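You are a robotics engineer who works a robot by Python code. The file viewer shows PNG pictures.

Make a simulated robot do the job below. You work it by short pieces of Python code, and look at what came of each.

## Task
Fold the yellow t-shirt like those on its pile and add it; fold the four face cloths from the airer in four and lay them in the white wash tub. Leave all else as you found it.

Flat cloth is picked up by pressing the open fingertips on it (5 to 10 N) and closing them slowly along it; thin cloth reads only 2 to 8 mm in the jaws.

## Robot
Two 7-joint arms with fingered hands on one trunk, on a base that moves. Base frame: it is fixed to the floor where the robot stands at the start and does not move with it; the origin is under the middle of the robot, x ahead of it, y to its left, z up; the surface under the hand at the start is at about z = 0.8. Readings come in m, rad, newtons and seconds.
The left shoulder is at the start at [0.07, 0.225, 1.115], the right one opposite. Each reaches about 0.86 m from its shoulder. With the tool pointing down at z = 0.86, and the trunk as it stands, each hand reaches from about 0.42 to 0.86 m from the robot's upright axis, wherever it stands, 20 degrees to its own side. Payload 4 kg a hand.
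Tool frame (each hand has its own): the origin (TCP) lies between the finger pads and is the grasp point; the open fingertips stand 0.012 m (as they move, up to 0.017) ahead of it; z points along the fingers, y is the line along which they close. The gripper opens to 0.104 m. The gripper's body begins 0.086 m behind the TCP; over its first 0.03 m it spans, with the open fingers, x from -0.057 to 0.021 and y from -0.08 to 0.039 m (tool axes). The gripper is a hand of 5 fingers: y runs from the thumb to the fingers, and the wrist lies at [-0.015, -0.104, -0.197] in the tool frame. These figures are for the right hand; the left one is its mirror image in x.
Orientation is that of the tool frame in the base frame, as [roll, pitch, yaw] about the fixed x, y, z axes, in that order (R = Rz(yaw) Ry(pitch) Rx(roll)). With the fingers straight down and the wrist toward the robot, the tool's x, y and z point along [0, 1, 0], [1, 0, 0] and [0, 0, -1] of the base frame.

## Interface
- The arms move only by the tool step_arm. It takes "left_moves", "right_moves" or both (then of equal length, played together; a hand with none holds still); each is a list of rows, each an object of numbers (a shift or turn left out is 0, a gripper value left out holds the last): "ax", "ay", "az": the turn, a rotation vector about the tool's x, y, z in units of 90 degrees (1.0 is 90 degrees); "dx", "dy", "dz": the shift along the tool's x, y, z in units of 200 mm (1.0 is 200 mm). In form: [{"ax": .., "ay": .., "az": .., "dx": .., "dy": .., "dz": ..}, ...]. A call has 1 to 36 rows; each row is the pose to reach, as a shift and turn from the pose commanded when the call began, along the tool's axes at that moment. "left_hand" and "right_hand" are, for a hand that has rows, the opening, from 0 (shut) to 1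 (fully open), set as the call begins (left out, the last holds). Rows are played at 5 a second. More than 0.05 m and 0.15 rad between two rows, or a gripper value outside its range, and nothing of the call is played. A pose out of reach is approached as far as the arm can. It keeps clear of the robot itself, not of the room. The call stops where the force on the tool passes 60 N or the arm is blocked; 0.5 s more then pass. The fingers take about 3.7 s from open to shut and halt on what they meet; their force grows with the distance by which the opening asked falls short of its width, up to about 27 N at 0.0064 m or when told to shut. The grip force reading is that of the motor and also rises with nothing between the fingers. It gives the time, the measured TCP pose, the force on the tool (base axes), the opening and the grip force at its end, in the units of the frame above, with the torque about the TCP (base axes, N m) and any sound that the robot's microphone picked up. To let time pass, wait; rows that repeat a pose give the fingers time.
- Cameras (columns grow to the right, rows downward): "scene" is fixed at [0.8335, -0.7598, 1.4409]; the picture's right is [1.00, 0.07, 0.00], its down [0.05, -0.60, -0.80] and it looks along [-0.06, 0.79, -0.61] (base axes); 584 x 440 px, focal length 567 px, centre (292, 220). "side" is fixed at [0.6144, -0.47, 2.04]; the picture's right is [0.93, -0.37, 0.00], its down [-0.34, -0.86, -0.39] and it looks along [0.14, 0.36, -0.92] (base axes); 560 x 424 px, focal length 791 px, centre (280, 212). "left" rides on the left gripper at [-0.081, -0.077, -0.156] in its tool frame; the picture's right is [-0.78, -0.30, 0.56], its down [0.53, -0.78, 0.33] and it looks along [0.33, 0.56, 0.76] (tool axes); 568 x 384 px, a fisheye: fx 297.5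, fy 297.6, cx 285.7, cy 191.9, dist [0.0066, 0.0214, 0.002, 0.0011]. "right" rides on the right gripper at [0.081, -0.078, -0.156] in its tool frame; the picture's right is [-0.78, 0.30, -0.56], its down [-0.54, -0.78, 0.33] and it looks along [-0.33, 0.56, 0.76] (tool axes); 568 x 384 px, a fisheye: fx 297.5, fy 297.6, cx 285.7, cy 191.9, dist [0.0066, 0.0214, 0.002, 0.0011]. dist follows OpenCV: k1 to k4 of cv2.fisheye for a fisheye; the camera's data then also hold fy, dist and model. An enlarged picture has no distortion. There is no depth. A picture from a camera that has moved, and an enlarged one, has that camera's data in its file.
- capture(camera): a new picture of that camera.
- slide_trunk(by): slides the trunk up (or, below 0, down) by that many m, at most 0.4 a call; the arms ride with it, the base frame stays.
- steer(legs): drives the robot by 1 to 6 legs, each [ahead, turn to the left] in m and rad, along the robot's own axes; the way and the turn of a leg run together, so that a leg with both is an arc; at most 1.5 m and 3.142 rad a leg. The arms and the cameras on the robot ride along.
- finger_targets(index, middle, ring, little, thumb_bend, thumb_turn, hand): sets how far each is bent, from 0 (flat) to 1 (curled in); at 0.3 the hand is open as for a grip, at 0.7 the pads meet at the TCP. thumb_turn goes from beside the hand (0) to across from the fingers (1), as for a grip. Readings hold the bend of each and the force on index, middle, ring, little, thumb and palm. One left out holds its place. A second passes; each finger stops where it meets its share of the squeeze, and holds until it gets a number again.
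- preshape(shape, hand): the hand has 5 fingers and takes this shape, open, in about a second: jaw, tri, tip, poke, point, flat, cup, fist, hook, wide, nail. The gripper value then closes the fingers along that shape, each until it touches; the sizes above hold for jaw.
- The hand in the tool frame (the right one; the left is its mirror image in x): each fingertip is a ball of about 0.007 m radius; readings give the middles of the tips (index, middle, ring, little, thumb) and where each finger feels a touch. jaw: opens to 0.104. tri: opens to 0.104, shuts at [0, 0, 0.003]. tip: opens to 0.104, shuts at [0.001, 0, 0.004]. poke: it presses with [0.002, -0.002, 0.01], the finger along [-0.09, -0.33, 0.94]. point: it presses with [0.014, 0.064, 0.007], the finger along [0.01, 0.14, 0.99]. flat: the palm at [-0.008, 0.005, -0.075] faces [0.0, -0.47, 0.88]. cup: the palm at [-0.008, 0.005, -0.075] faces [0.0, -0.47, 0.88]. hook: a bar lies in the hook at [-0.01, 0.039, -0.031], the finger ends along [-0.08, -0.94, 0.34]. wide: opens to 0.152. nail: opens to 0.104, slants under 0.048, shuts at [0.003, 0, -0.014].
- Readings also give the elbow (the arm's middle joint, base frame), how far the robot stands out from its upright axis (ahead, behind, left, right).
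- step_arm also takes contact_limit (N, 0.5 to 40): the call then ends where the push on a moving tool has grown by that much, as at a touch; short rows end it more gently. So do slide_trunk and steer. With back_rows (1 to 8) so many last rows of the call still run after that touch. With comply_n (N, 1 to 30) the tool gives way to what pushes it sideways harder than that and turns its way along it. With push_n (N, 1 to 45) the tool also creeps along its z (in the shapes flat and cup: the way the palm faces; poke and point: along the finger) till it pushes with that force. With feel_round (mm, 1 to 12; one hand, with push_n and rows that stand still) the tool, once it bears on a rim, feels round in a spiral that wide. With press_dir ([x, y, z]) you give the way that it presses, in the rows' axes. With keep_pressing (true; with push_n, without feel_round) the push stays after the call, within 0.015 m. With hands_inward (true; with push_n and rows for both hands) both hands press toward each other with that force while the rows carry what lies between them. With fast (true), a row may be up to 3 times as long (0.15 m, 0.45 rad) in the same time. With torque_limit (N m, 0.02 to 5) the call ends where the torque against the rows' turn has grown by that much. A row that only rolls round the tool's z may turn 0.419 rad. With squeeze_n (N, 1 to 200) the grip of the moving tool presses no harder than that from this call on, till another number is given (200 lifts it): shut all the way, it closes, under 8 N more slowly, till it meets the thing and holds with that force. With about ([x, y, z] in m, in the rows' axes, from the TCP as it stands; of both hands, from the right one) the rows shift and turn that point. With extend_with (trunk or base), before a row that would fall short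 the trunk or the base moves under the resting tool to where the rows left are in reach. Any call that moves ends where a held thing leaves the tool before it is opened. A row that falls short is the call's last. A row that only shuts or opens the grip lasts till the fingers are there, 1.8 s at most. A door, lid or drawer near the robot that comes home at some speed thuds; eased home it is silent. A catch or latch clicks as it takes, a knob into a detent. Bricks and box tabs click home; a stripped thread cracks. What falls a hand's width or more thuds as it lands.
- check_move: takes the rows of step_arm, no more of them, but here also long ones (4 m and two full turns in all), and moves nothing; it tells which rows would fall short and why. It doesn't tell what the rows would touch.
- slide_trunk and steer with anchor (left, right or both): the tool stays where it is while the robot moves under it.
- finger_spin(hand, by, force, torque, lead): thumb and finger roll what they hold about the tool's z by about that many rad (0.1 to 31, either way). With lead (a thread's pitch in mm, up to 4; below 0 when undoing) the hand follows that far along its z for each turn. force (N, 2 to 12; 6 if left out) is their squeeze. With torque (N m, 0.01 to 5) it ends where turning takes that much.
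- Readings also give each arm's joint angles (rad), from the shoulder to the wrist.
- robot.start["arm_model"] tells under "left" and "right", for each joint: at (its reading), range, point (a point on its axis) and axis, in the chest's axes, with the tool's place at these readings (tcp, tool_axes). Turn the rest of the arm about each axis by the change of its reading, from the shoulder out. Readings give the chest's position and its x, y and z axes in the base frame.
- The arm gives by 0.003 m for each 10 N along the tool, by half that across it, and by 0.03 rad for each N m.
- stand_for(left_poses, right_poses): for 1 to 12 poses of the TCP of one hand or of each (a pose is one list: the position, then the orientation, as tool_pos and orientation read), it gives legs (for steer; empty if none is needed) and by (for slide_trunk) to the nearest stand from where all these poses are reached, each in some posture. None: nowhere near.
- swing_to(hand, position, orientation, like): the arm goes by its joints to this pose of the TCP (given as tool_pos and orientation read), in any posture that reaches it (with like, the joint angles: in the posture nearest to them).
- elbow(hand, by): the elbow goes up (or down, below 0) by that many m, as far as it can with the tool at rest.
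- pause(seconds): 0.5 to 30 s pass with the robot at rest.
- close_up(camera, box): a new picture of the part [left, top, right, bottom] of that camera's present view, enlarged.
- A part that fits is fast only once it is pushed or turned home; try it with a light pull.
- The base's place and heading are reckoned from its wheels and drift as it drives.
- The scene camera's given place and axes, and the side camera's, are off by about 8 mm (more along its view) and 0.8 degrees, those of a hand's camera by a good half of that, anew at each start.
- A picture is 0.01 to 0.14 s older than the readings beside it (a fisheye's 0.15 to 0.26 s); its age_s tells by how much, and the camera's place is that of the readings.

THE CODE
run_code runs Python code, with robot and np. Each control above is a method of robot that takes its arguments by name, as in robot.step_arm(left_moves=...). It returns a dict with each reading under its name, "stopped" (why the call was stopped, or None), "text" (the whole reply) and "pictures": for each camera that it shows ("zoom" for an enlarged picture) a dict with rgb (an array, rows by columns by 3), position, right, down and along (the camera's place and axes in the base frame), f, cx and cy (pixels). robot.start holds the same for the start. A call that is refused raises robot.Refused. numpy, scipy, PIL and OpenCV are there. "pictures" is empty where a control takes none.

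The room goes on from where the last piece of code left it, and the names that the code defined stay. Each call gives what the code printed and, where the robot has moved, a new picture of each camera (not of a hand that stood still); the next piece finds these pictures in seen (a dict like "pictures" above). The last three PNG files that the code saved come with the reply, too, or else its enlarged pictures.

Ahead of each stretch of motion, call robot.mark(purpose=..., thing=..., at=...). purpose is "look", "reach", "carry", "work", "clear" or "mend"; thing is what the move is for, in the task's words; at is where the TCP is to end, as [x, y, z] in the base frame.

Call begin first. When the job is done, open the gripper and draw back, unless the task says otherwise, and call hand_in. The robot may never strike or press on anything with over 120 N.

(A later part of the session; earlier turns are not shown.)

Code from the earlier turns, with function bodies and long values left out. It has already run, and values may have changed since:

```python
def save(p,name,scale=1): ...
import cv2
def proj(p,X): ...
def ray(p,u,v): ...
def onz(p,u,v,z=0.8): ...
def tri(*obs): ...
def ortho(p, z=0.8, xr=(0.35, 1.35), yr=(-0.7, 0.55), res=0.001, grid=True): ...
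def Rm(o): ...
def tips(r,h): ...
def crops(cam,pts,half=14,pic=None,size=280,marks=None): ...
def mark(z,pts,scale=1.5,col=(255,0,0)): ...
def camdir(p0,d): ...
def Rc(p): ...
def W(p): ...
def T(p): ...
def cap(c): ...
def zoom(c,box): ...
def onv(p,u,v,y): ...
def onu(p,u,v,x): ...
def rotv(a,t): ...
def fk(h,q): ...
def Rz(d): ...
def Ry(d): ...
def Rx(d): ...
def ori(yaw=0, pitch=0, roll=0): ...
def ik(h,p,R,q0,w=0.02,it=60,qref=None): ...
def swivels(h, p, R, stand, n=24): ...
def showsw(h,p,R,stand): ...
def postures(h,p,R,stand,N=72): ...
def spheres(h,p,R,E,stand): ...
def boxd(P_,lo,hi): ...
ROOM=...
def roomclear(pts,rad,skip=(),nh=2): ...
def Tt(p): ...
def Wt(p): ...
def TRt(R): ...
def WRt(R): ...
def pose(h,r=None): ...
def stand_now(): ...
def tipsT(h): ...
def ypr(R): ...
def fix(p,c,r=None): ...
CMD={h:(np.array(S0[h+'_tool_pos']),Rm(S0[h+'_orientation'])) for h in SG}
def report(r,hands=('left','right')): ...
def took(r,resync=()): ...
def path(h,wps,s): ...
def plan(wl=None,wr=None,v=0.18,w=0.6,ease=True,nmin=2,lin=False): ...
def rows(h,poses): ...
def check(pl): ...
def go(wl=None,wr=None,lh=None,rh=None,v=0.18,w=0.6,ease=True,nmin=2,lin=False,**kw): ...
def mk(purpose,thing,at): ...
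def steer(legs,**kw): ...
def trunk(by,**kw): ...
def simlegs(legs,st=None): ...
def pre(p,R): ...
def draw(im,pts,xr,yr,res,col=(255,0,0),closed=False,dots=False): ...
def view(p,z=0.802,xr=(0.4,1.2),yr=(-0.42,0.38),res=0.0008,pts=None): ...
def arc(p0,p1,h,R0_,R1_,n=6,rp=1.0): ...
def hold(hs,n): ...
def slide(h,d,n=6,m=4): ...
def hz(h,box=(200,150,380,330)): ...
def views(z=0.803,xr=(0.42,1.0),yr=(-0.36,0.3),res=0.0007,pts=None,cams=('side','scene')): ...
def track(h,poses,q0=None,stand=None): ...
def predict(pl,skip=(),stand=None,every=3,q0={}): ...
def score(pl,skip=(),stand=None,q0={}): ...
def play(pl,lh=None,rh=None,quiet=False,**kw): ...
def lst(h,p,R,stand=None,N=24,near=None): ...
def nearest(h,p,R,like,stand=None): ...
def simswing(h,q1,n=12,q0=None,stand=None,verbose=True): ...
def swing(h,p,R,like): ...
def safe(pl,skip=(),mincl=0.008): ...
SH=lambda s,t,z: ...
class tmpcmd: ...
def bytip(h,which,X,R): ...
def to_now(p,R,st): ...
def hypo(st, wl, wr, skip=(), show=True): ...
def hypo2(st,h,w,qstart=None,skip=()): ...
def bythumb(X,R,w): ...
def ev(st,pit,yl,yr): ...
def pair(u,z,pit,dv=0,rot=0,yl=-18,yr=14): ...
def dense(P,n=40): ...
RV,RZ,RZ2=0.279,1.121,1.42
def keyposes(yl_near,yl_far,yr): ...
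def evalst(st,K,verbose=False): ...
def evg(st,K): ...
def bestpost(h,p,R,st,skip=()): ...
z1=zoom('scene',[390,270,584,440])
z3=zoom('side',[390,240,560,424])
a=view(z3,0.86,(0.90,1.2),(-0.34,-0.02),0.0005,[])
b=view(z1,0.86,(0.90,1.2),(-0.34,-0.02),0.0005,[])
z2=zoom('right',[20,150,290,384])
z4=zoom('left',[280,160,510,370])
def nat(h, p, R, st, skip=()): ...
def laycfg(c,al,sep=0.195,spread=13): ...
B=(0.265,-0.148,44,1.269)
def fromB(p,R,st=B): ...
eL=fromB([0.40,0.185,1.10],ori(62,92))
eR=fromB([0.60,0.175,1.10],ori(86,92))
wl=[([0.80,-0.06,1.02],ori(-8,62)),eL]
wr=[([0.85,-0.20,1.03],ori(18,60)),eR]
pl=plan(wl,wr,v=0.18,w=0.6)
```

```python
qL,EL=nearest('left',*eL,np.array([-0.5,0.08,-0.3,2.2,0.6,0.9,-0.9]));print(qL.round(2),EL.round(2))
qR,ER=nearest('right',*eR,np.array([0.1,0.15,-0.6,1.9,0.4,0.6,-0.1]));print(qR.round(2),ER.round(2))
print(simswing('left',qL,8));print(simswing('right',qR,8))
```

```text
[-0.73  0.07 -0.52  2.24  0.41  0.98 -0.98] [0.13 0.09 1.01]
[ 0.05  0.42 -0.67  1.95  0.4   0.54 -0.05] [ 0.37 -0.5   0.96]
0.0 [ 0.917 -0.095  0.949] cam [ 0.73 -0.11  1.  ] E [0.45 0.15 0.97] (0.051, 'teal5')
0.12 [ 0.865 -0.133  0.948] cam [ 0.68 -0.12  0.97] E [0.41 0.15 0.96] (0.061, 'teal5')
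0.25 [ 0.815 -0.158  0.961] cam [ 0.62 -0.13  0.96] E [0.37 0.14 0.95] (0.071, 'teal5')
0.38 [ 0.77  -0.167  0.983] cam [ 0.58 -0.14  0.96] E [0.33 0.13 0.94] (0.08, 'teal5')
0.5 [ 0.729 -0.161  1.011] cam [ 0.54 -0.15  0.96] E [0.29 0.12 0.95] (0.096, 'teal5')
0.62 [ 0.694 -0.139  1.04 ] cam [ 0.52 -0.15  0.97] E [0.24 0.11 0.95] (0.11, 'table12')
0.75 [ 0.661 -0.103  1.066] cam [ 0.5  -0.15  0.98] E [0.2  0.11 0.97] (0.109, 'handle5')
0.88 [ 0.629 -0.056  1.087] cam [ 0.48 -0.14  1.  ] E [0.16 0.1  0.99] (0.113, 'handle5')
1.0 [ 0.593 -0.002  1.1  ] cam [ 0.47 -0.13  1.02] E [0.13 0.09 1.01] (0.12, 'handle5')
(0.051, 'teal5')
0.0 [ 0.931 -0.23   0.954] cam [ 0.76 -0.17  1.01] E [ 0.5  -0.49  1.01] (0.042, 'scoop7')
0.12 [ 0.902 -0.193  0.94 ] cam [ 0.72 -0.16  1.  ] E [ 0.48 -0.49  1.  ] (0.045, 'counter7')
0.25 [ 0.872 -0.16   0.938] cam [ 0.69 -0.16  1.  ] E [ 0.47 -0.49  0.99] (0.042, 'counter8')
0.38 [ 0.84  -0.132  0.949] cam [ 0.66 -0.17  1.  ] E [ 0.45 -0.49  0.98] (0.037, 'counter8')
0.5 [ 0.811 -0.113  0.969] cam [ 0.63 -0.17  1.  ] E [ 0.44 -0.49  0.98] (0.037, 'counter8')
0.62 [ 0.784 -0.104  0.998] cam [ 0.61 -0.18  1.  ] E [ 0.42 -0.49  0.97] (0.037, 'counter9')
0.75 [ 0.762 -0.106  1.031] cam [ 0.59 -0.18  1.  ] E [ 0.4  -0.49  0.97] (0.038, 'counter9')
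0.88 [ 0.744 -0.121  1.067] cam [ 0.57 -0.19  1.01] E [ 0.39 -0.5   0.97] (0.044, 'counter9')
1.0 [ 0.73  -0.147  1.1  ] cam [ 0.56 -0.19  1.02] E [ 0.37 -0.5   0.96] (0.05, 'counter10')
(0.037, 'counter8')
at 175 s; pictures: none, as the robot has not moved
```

```python
mk('reach','teal face cloth',[0.558,0.279,1.121])
pl=safe(plan([([0.79,-0.04,1.02],ori(-6,64)),eL],None,v=0.2,w=0.65))
r=play(pl,lh=0.38)
r=swing('right',*eR,qR)
```

```text
{'left': ((0.054, 'teal5'), 'err 0.000', 'dq 0.34', 'lim 0.03', array([ 0.1 , -0.05,  1.07]), array([-0.91, -0.36, -0.28,  2.24, -0.16,  0.92, -0.37]))}
t 178.1 stopped: None stand [ 0.265 -0.149  0.208  1.269]
  left [ 0.5925 -0.0013  1.0985] ypr [18.2 92.1 -0.1] F [2.4 0.3 3.4] w 0.0396 gf 0.0 ff [0.0, 0.0, 0.0, 0.0, 0.0, 0.0] elbow [0.218 0.201 0.986] q [-0.43  0.43 -0.86  2.24 -2.33 -1.27  1.73]
  extra {"left joints allow a turn about the tool's z of": [0.873, -1.396]}
t 180.5 stopped: None stand [ 0.265 -0.148  0.208  1.269]
  right [ 0.7302 -0.1477  1.1   ] ypr [42.1 91.8  0.2] F [-0.6 -1.5 -0.6] w 0.0361 gf 0.1 ff [0.0, 0.0, 0.1, 0.1, 0.0, 0.0] elbow [ 0.366 -0.496  0.964] q [ 0.05  0.42 -0.67  1.96  0.39  0.54 -0.04]
at 180 s; pictures: scene, right, left, side
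```

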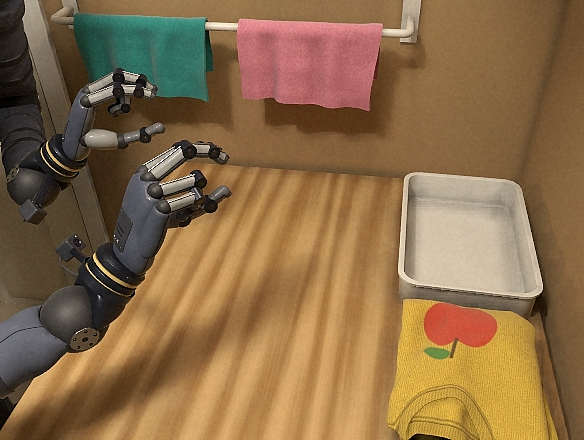

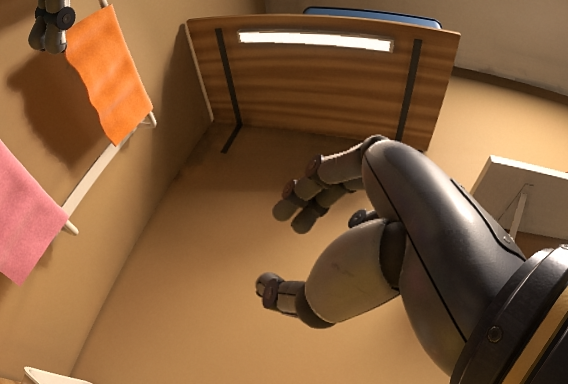

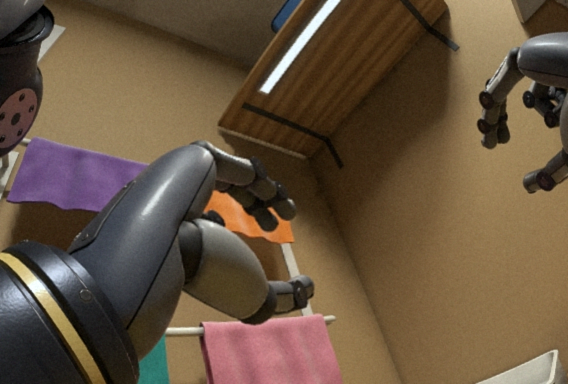

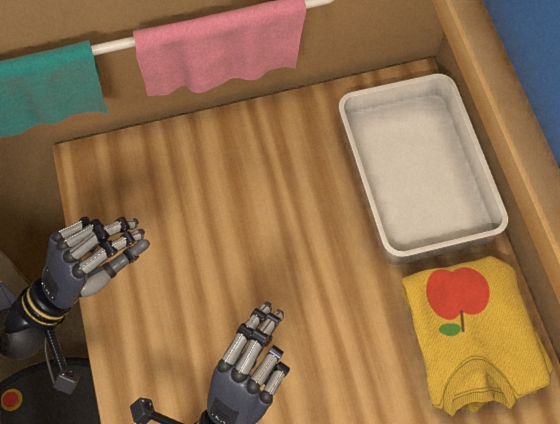

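```python
zA=zoom('left',[0,110,160,240]);zB=zoom('right',[40,0,190,170]);zC=zoom('left',[150,290,360,384]);pA=cap('left');pB=cap('right')
save(zA['rgb'],'a.png',1.6);save(zB['rgb'],'b.png',1.6)
r=steer([[0,np.radians(43.8)]])
```

```text
t 183.0 stopped: None stand [ 0.265 -0.149 43.498  1.269]
  left [0.4027 0.1834 1.098 ] ypr [61.5 92.1 -0.1] F [1.2 1.7 2.7] w 0.0396 gf 0.1 ff [0.1, 0.0, 0.0, 0.0, 0.0, 0.0] elbow [-0.008  0.075  0.986] q [-0.43  0.43 -0.86  2.23 -2.33 -1.28  1.73]
  right [0.6025 0.1721 1.0995] ypr [85.4 91.8  0.2] F [ 1.2 -1.1 -1. ] w 0.0361 gf 0.2 ff [0.0, 0.0, 0.0, 0.0, 0.0, 0.0] elbow [ 0.576 -0.331  0.963] q [ 0.05  0.42 -0.67  1.95  0.39  0.53 -0.04]
at 183 s; pictures: scene, right, left, side, a.png, b.png
```

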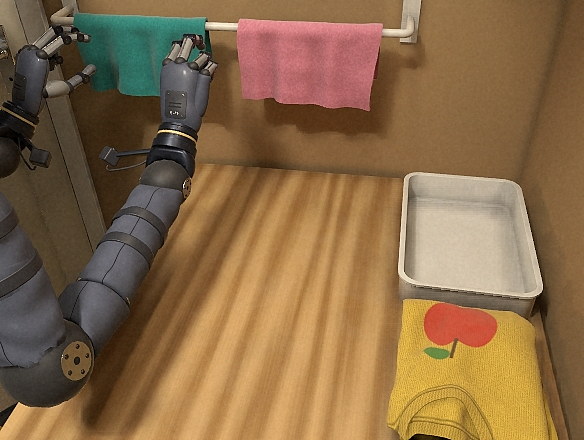

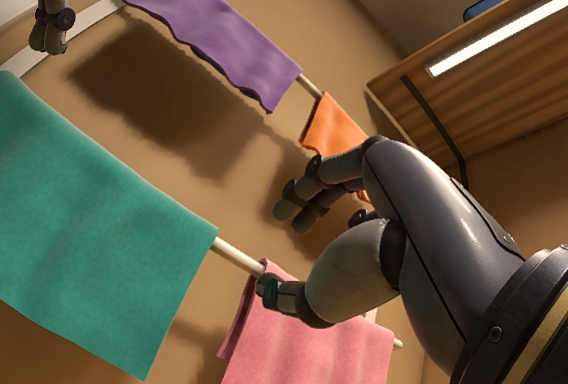

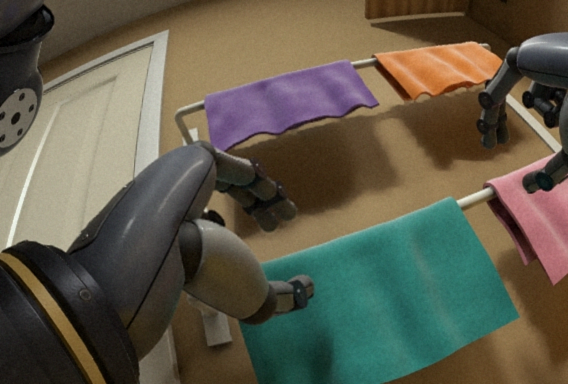

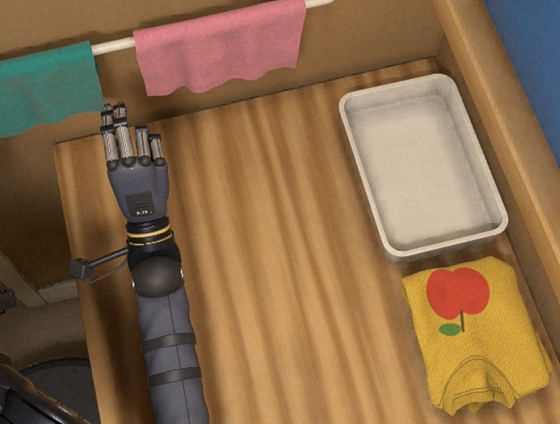

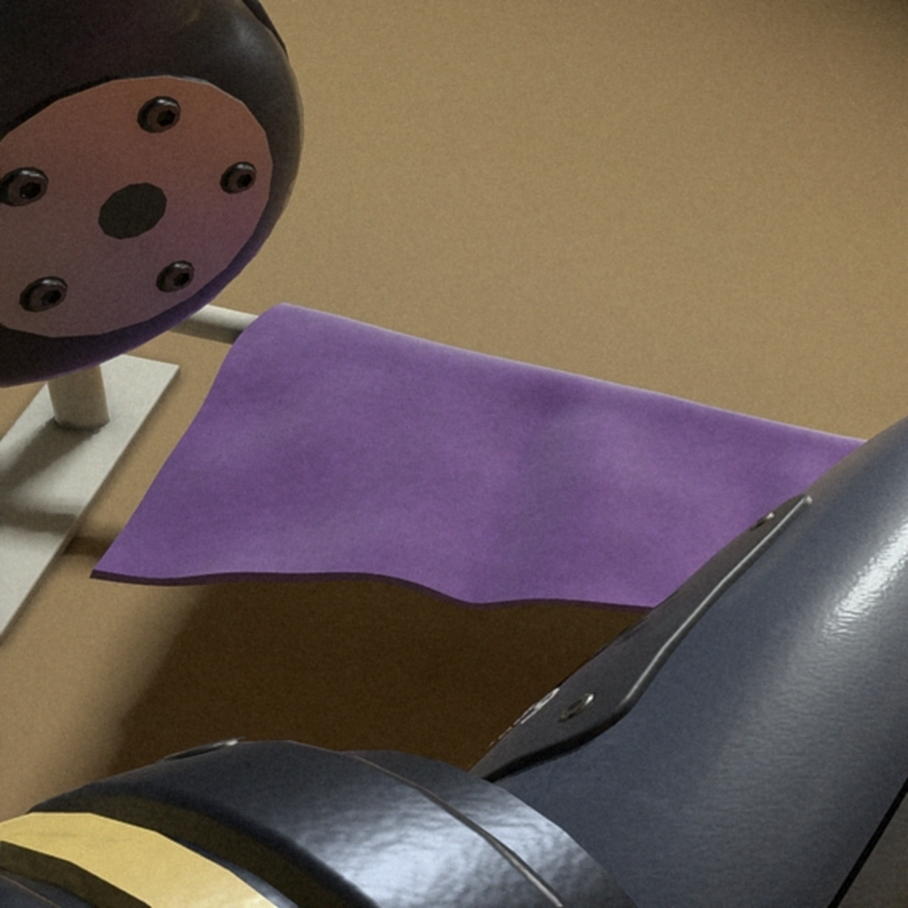

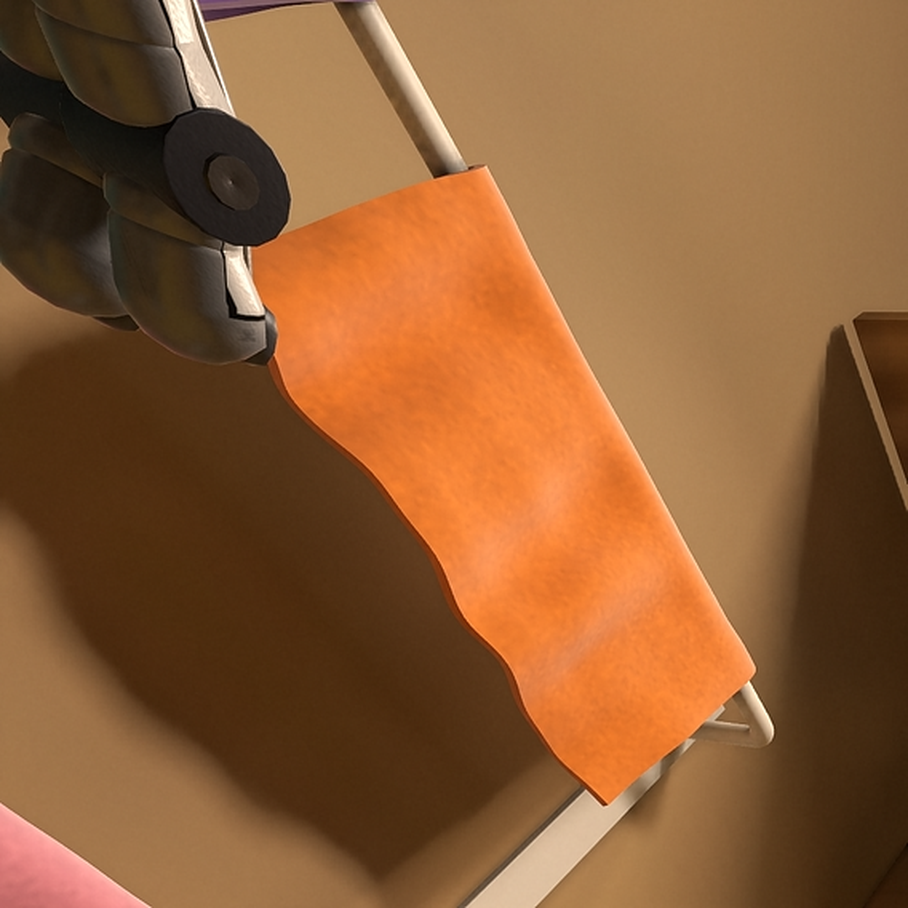

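```python
zl=zoom('left',[430,160,568,330]);zr=zoom('right',[130,200,300,384])
save(zl['rgb'],'a.png',1.6);save(zr['rgb'],'b.png',1.6)
zs=zoom('scene',[20,0,260,130])
img=cv2.resize(np.array(zs['rgb']),None,fx=2,fy=2,interpolation=cv2.INTER_CUBIC).copy()
for h in('left','right'):
    for X in tipsT(h)[[0,1,4]]:
        x,y=proj(zs,X)*2;cv2.circle(img,(int(x),int(y)),4,(255,0,0),-1)
save(img,'c.png',1)
```

```text
at 183 s; pictures: a.png, b.png, c.png
```

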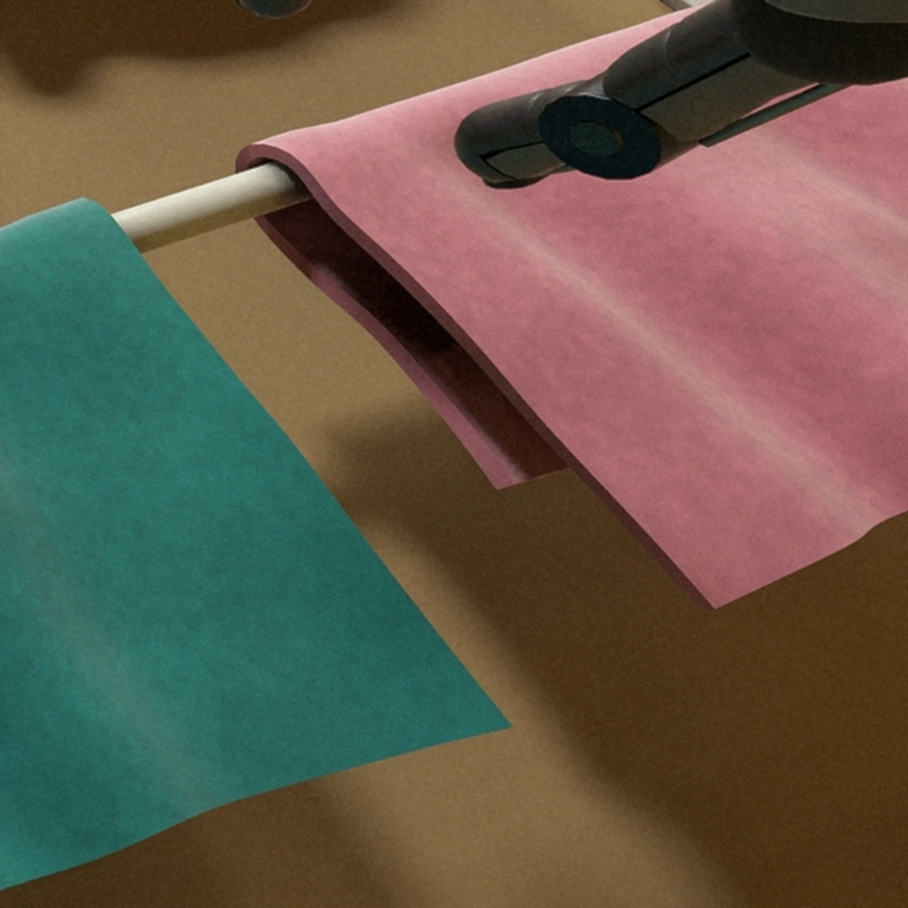

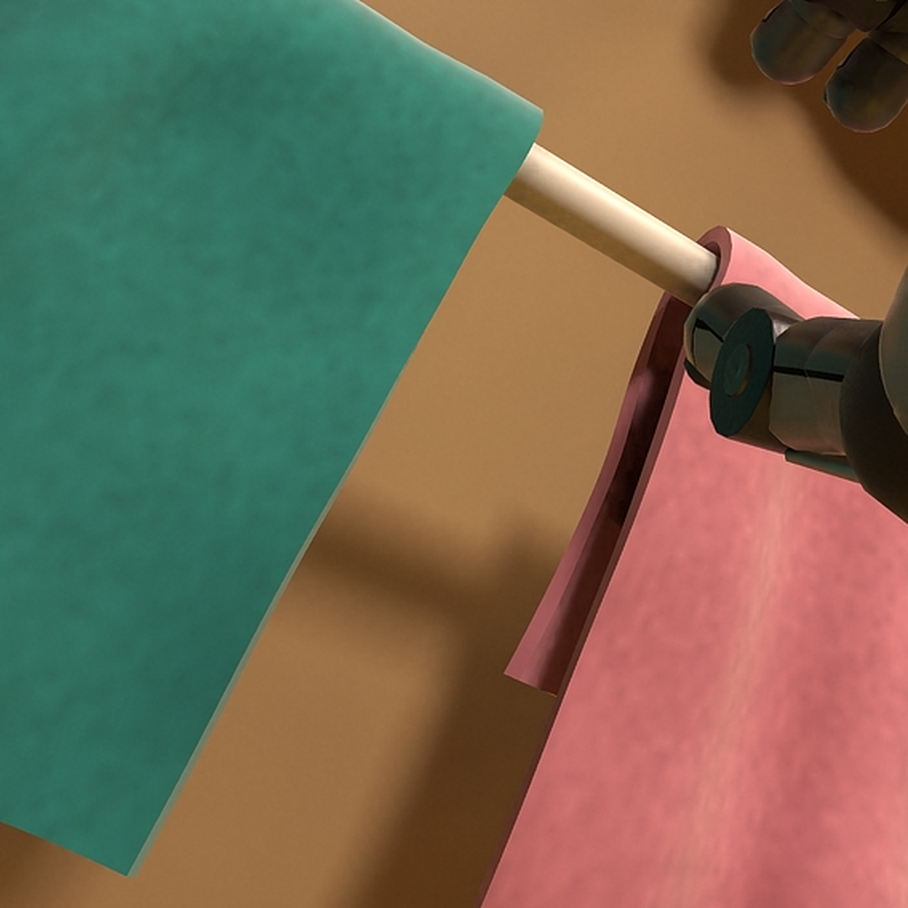

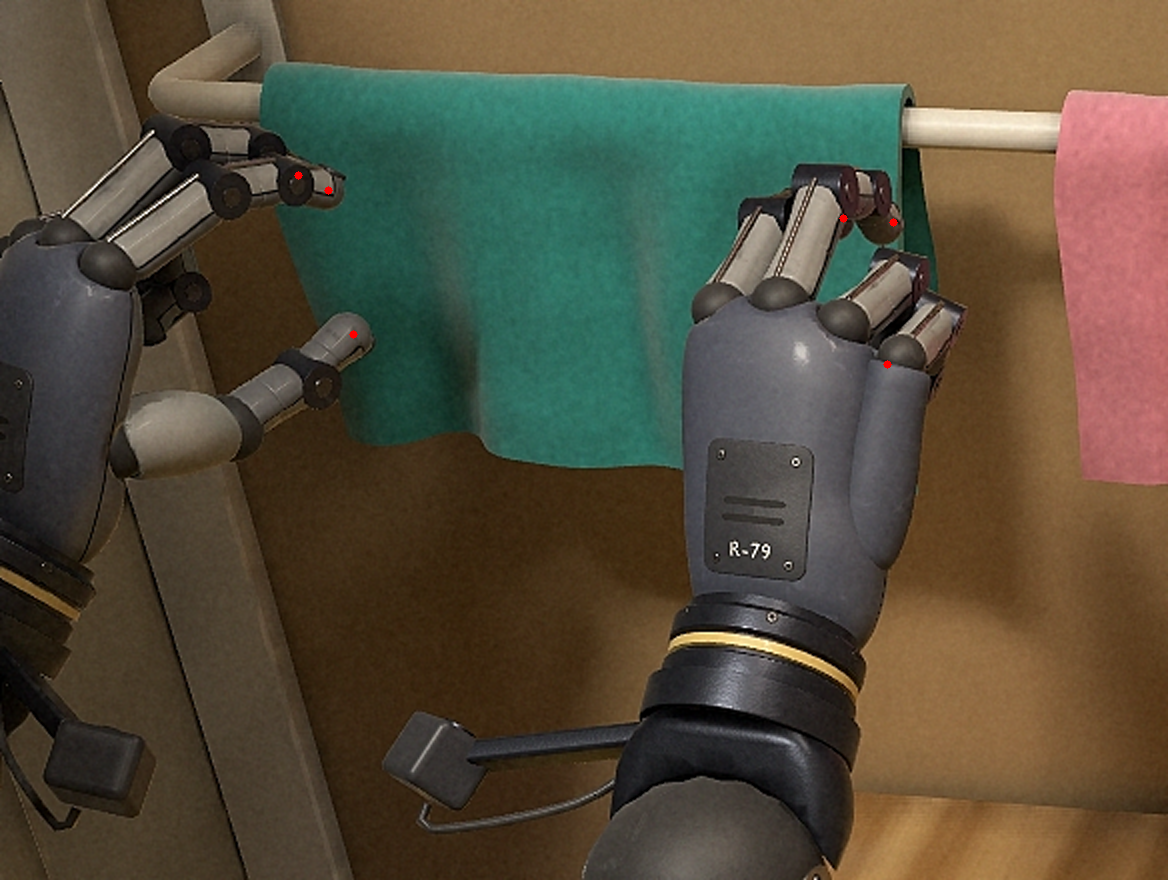

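```python
s=1.6
print('rail@teal',tri((zl,125/s,233/s),(zr,520/s,168/s)),tri((zl,125/s,233/s),(zr,520/s,168/s),(zs,902/2,127/2)))
print('rail@pink',tri((zl,272/s,190/s),(zr,698/s,272/s)),tri((zl,272/s,190/s),(zr,698/s,272/s),(zs,1058/2,132/2)))
print('pink top',tri((zl,252/s,146/s),(zr,724/s,227/s)))
print('teal top',tri((zl,85/s,199/s),(zr,542/s,112/s)))
print('teal front corner',tri((zl,511/s,727/s),(zr,130/s,876/s)))
print('pink back corner',tri((zl,498/s,490/s),(zr,505/s,674/s)))
print('pink front corner',tri((zl,712/s,608/s),(zs,1083/2,480/2)))
o,d=ray(zr,520/s,168/s);print('rail dia',np.linalg.norm(np.array([0.583,0.279,1.121])-o)*np.hypot(30,50)/s/zr['f'])
pl_=cap('left');pr_=cap('right')
print('teal near edge',onv(zs,262/2,103/2,0.268),onv(pr_,2,75,0.272))
for nm,a,b in[('upper rail@purple far',(352,63),(301,77)),('upper rail@orange near',(376,60),(321,96)),('purple far front',(379,105),(275,111)),('orange near back',(404,99),(301,140)),('purple near front',(217,150),(122,1))]:
    print(nm,tri((pl_,*a),(pr_,*b)))
zl2=zoom('left',[330,30,450,130]);zr2=zoom('right',[245,50,355,170]);save(zl2['rgb'],'a.png',1.6);save(zr2['rgb'],'b.png',1.6)
```

```text
rail@teal (array([0.58729101, 0.26410468, 1.1150905 ]), [0.0005, 0.0005]) (array([0.5885335 , 0.26933092, 1.11887605]), [0.0027, 0.0021, 0.0045])
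rail@pink (array([0.64765527, 0.27969827, 1.12084148]), [0.0006, 0.0006]) (array([0.64284877, 0.27420511, 1.11952057]), [0.0013, 0.0018, 0.0024])
pink top (array([0.64632188, 0.27210908, 1.13254248]), [0.0002, 0.0002])
teal top (array([0.58765937, 0.26886368, 1.13126903]), [0.0003, 0.0003])
teal front corner (array([0.57864026, 0.25676555, 0.98638287]), [0.0006, 0.0006])
pink back corner (array([0.6425771 , 0.28975772, 1.02724876]), [0.0005, 0.0005])
pink front corner (array([0.64281446, 0.26695796, 0.99265662]), [0.0002, 0.0002])
rail dia 0.014372319743588212
teal near edge [0.34322677 0.268      1.12197692] [0.34199364 0.272      1.12621526]
upper rail@purple far (array([0.59880438, 0.27305048, 1.42018027]), [0.0018, 0.0018])
upper rail@orange near (array([0.64191759, 0.27086482, 1.41415515]), [0.0005, 0.0005])
purple far front (array([0.58375772, 0.26695598, 1.30055863]), [0.0027, 0.0027])
orange near back (array([0.64997589, 0.29729372, 1.33014582]), [0.0003, 0.0003])
purple near front (array([0.35561052, 0.25995363, 1.28429387]), [0.0039, 0.0039])
at 183 s; pictures: a.png, b.png
```

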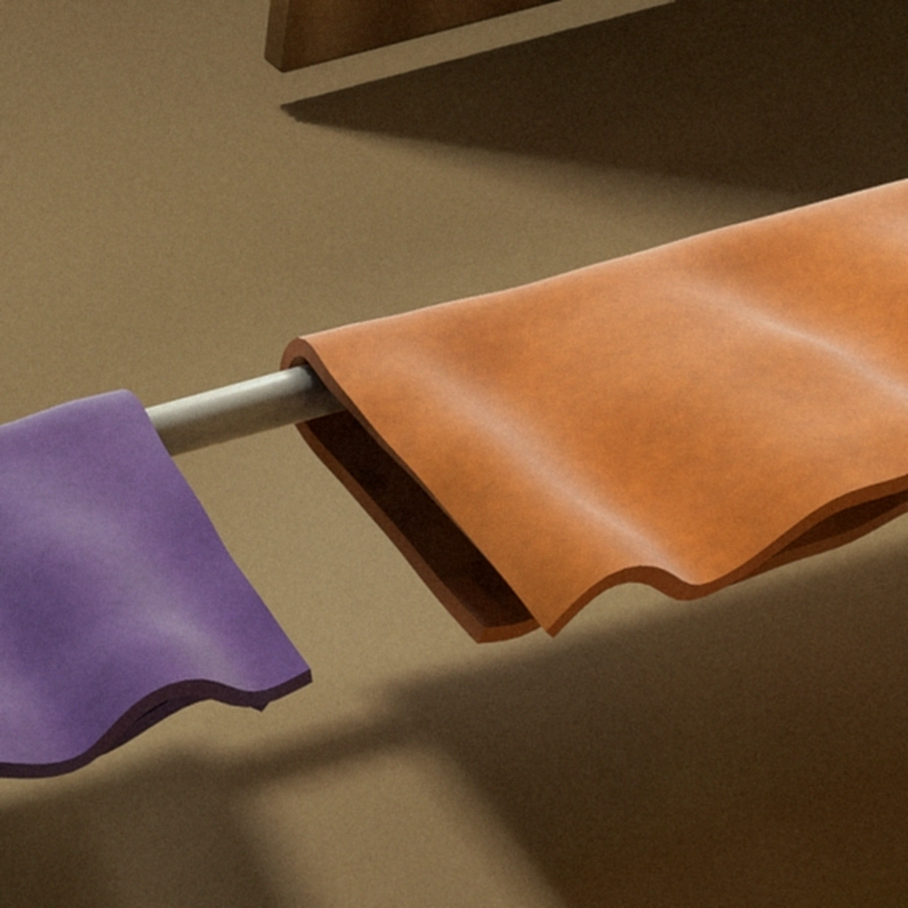

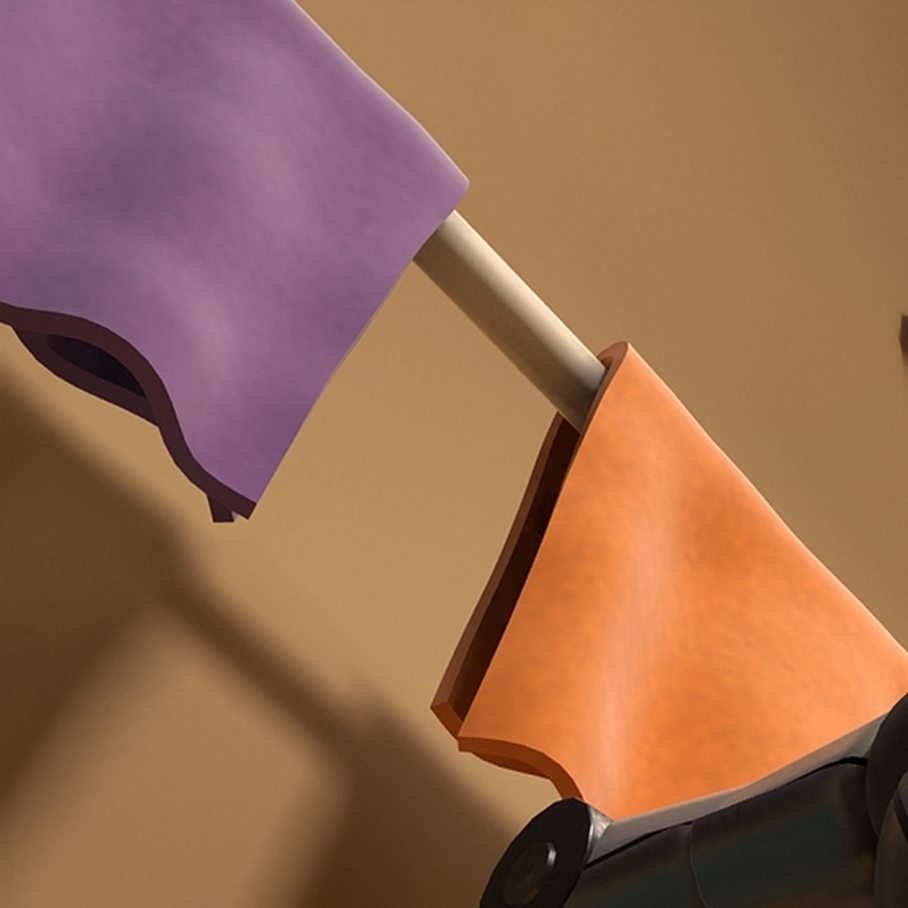

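```python
for nm,a,b in[('orange top',(300,338),(626,343)),('orange rail',(312,390),(585,395)),('orange front',(553,635),(459,750)),('orange back',(478,642),(432,707)),('purple top',(125,390),(468,182)),('purple front',(312,682),(249,518)),('purple back',(263,710),(213,522))]:
    print(nm,tri((zl2,a[0]/s,a[1]/s),(zr2,b[0]/s,b[1]/s)))
# lower rail: each view gives a plane through the rail axis -> line in (v,z)
def railline(pic,px,u):
    o,d=ray(pic,*px);return o[1:],d[1:]/np.linalg.norm(d[1:])
L=[railline(zl,(200/s,210/s),0),railline(zr,(610/s,220/s),0),railline(zs,(980/2,130/2),0)]
zd=zoom('side',[80,25,160,70]);save(zd['rgb'],'a.png',1.6)
zs2=zoom('scene',[60,0,270,120]);save(zs2['rgb'],'b.png',2)
for o,d in L: print(o.round(3),d.round(3),'z at v=.275',o[1]+(0.275-o[0])*d[1]/d[0],'z at .279',o[1]+(0.279-o[0])*d[1]/d[0])
```

```text
orange top (array([0.64235714, 0.26439743, 1.42345532]), [0.0001, 0.0001])
orange rail (array([0.64328601, 0.27535838, 1.41494195]), [0.0004, 0.0004])
orange front (array([0.64411129, 0.27521311, 1.29674953]), [0.0004, 0.0004])
orange back (array([0.64586682, 0.29598976, 1.32417317]), [0.0001, 0.0001])
purple top (array([0.59273497, 0.26617684, 1.42514989]), [0.0001, 0.0001])
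purple front (array([0.58366951, 0.26887034, 1.29822971]), [0.0, 0.0])
purple back (array([0.58556417, 0.29387764, 1.31997636]), [0.0004, 0.0004])
[0.006 1.015] [0.932 0.363] z at v=.275 1.1194398403581076 z at .279 1.1209969392587626
[0.03 1.02] [0.927 0.375] z at v=.275 1.1193844417683796 z at .279 1.1210045850842134
[-0.667  1.447] [ 0.945 -0.327] z at v=.275 1.120645144449759 z at .279 1.1192605812097631
at 183 s; pictures: a.png, b.png
```

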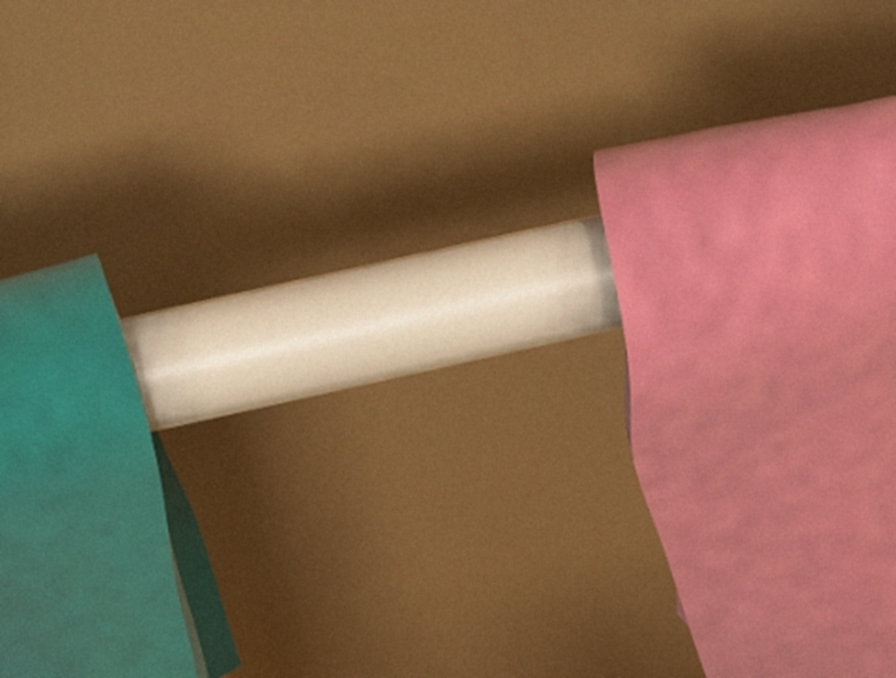

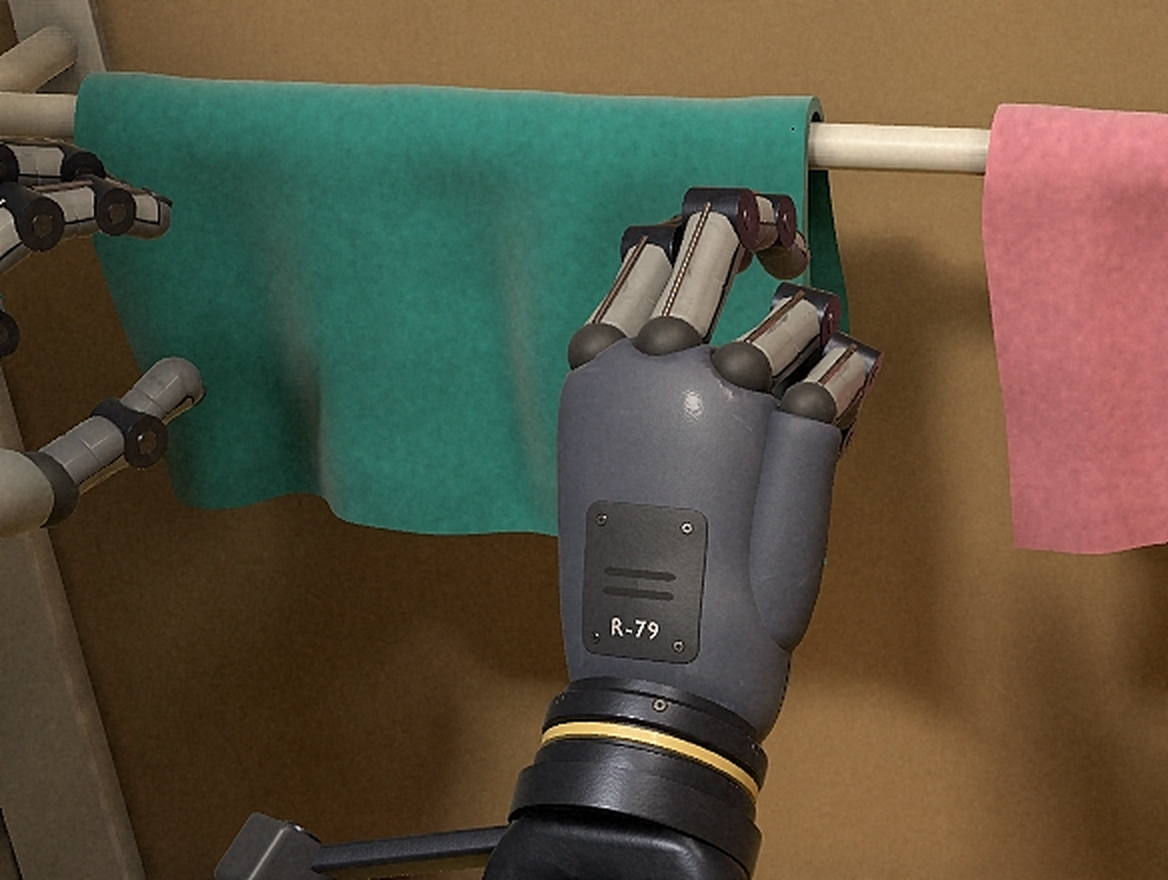

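```python
RV,RZ=0.277,1.120
def railpose(u,z,yaw,pit,back=0.006,low=0.002,v=None):
    R=ori(yaw,pit);return (np.array([u,RV if v is None else v,z])-R[:,2]*back-R[:,1]*low,R)
gL=railpose(0.367,RZ,72,100);gR=railpose(0.564,RZ,90,100)
wl=[(gL[0]-gL[1][:,2]*0.04,gL[1]),gL];wr=[(gR[0]-gR[1][:,2]*0.04,gR[1]),gR]
pl=plan(wl,wr,v=0.07,w=0.4)
predict(pl,skip=('rail','teal'),every=3)
pl=safe(pl,skip=('rail','teal'))
mk('reach','teal face cloth',gR[0])
r=play(pl,lh=0.40,rh=0.40,contact_limit=10)
zl=zoom('left',[190,150,350,330]);zr=zoom('right',[220,150,380,340]);zs=zoom('scene',[50,0,270,120])
save(zl['rgb'],'a.png',1.4);save(zr['rgb'],'b.png',1.4);save(zs['rgb'],'c.png',2)
```

```text
left 2 [0.373 0.2   1.102] elbow [-0.02  0.08  1.  ] q [-0.46  0.49 -0.81  2.25 -2.35 -1.36  1.75] err 0.0 0.0 (0.128, 'handle5')
left 5 [0.353 0.233 1.11 ] elbow [-0.02  0.1   1.  ] q [-0.44  0.52 -0.71  2.22 -2.34 -1.43  1.75] err 0.0 0.0 (0.116, 'handle5')
left 8 [0.363 0.269 1.116] elbow [-0.02  0.12  0.99] q [-0.38  0.54 -0.64  2.22 -2.24 -1.37  1.76] err 0.0 0.0 (0.096, 'handle5')
left 9 [0.365 0.272 1.117] elbow [-0.01  0.12  0.99] q [-0.37  0.54 -0.63  2.21 -2.23 -1.37  1.76] err 0.0 0.0 (0.095, 'handle5')
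right 2 [0.581 0.193 1.103] elbow [ 0.57 -0.3   0.96] q [ 0.1   0.35 -0.73  1.88  0.36  0.59 -0.04] err 0.0 0.0 (0.045, 'counter5')
right 5 [0.564 0.231 1.11 ] elbow [ 0.57 -0.26  0.96] q [ 0.21  0.24 -0.8   1.72  0.33  0.7  -0.01] err 0.0 0.0 (0.089, 'counter5')
right 8 [0.564 0.268 1.116] elbow [ 0.57 -0.22  0.96] q [ 0.29  0.16 -0.81  1.61  0.33  0.69 -0.01] err 0.0 0.0 (0.06, 'pink15')
right 9 [0.564 0.271 1.117] elbow [ 0.57 -0.21  0.96] q [ 0.3   0.15 -0.81  1.61  0.33  0.69 -0.01] err 0.0 0.0 (0.058, 'pink15')
{'left': ((0.095, 'handle5'), 'err 0.000', 'dq 0.04', 'lim 0.27', array([-0.01,  0.12,  0.99]), array([-0.37,  0.54, -0.63,  2.21, -2.23, -1.37,  1.76])), 'right': ((0.029, 'counter5'), 'err 0.000', 'dq 0.06', 'lim 0.55', array([ 0.57, -0.21,  0.96]), array([ 0.3 ,  0.15, -0.81,  1.61,  0.33,  0.69, -0.01]))}
t 188.3 stopped: None stand [ 0.265 -0.148 43.457  1.269]
  left [0.3655 0.2719 1.117 ] ypr [72.1 99.8 -0.1] F [0.9 2.5 2.4] w 0.0415 gf 0.1 ff [0.1, 0.1, 0.1, 0.0, 0.0, 0.0] elbow [-0.013  0.119  0.994] q [-0.36  0.55 -0.64  2.22 -2.23 -1.38  1.75]
  right [0.5638 0.2717 1.1172] ypr [89.7 99.9  0. ] F [ 2.1 -2.  -0.5] w 0.0409 gf 0.1 ff [0.0, 0.0, 0.0, 0.0, 0.1, 0.0] elbow [ 0.572 -0.214  0.959] q [ 0.29  0.15 -0.81  1.61  0.32  0.69 -0.  ]
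  extra {"left joints allow a turn about the tool's z of": [1.047, -2.094], "right joints allow a turn about the tool's z of": [0.698, -3.491]}
at 188 s; pictures: scene, right, left, side, a.png, b.png, c.png
```

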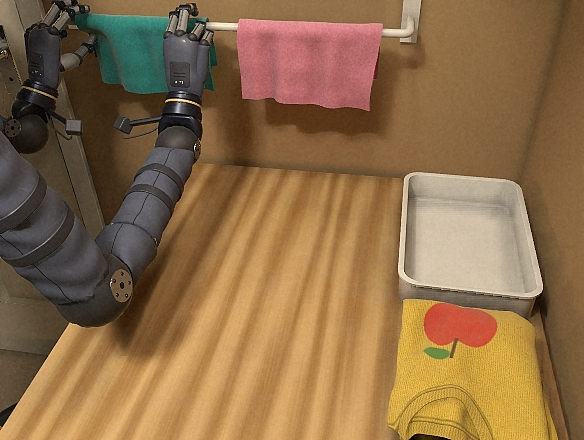

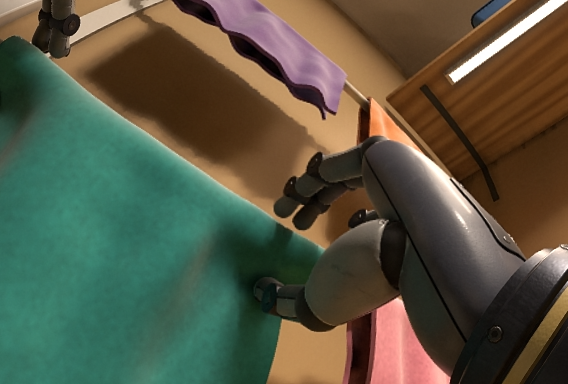

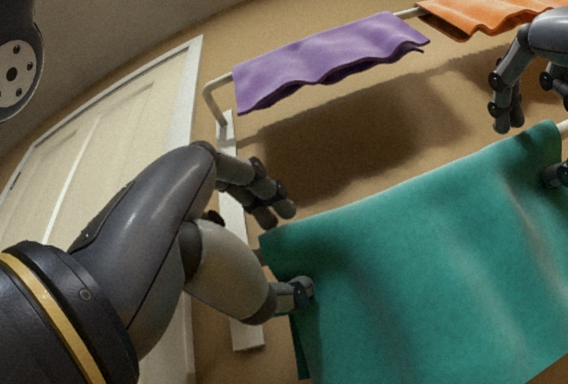

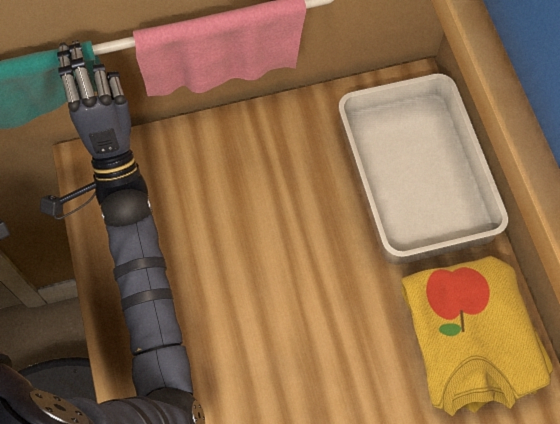

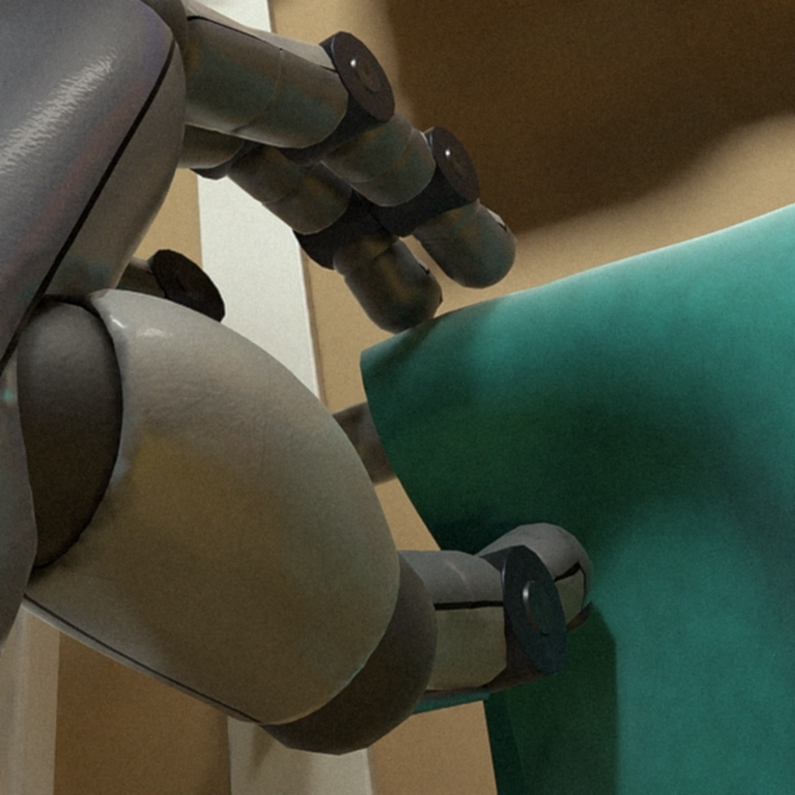

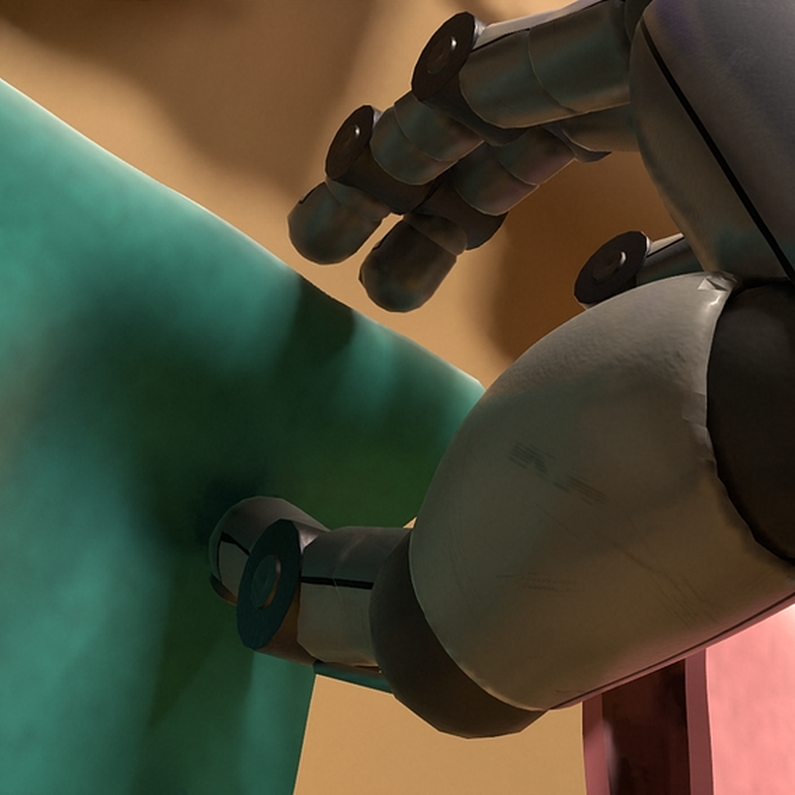

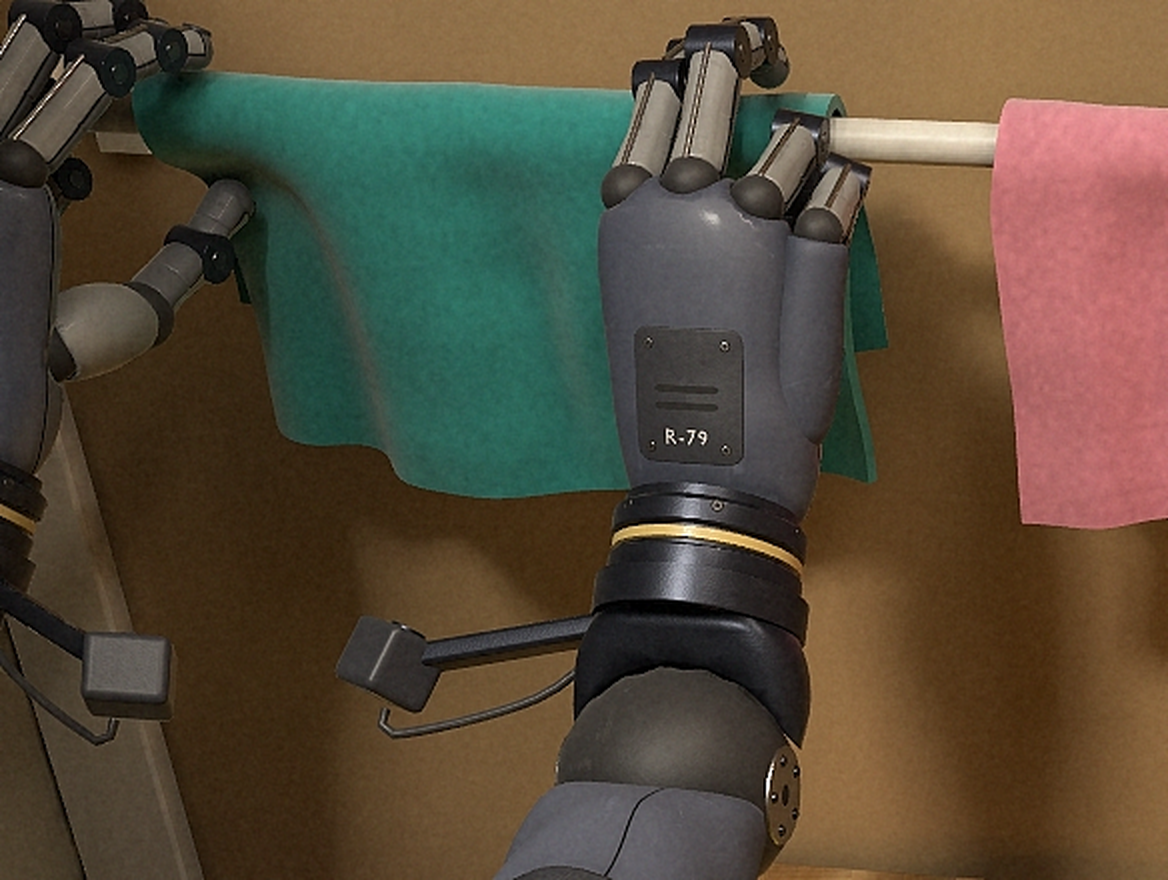

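```python
def offrail(h,dist=0.024,n=12,up=0.002,h0=4):
    p,R=Tt(CMD[h][0]),TRt(CMD[h][1]);p1=p+R[:,1]*up
    o=[(p+(p1-p)*(i+1)/h0,R) for i in range(h0)]
    s=np.linspace(0,1,n+1)[1:]
    return o+[(p1-R[:,2]*dist*x,R) for x in s]+[(p1-R[:,2]*dist,R)]
mk('reach','teal face cloth',gR[0]-gR[1][:,2]*0.024)
r=play({'left':offrail('left'),'right':offrail('right')},lh=0,rh=0,squeeze_n=10)
zl=zoom('left',[190,150,350,330]);zr=zoom('right',[220,150,380,340]);zs=zoom('scene',[50,0,270,120])
save(zl['rgb'],'a.png',1.4);save(zr['rgb'],'b.png',1.4);save(zs['rgb'],'c.png',2)
print(r['left_fingertips'],r['right_fingertips'])
```

```text
t 193.9 stopped: None stand [ 0.265 -0.149 43.457  1.269]
  left [0.358  0.2492 1.1152] ypr [72.  99.9 -0.1] F [1.5 3.  2.6] w 0.0088 gf 10.0 ff [0.0, 0.0, 0.0, 0.0, 0.0, 0.1] elbow [-0.02   0.108  0.996] q [-0.4   0.54 -0.69  2.23 -2.29 -1.41  1.74]
  right [0.5643 0.2472 1.1149] ypr [ 89.7 100.    0. ] F [ 1.  -0.3  0.7] w 0.007 gf 9.8 ff [0.0, 0.0, 0.1, 0.0, 0.0, 0.0] elbow [ 0.573 -0.239  0.956] q [ 0.24  0.2  -0.8   1.68  0.32  0.69 -0.  ]
  extra {"left joints allow a turn about the tool's z of": [0.873, -1.92], "right joints allow a turn about the tool's z of": [0.873, -3.491]}
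[[-0.0077, 0.0095, 0.0041], [0.0086, 0.0103, 0.0036], [0.0255, -0.0042, -0.0661], [0.0368, -0.0064, -0.0708], [-0.0009, -0.0073, 0.0016]] [[0.0086, 0.0077, 0.0038], [-0.0091, 0.0098, 0.003], [-0.0245, -0.0044, -0.0652], [-0.0371, -0.0058, -0.071], [0.0, -0.0099, 0.002]]
at 194 s; pictures: scene, right, left, side, a.png, b.png, c.png
```

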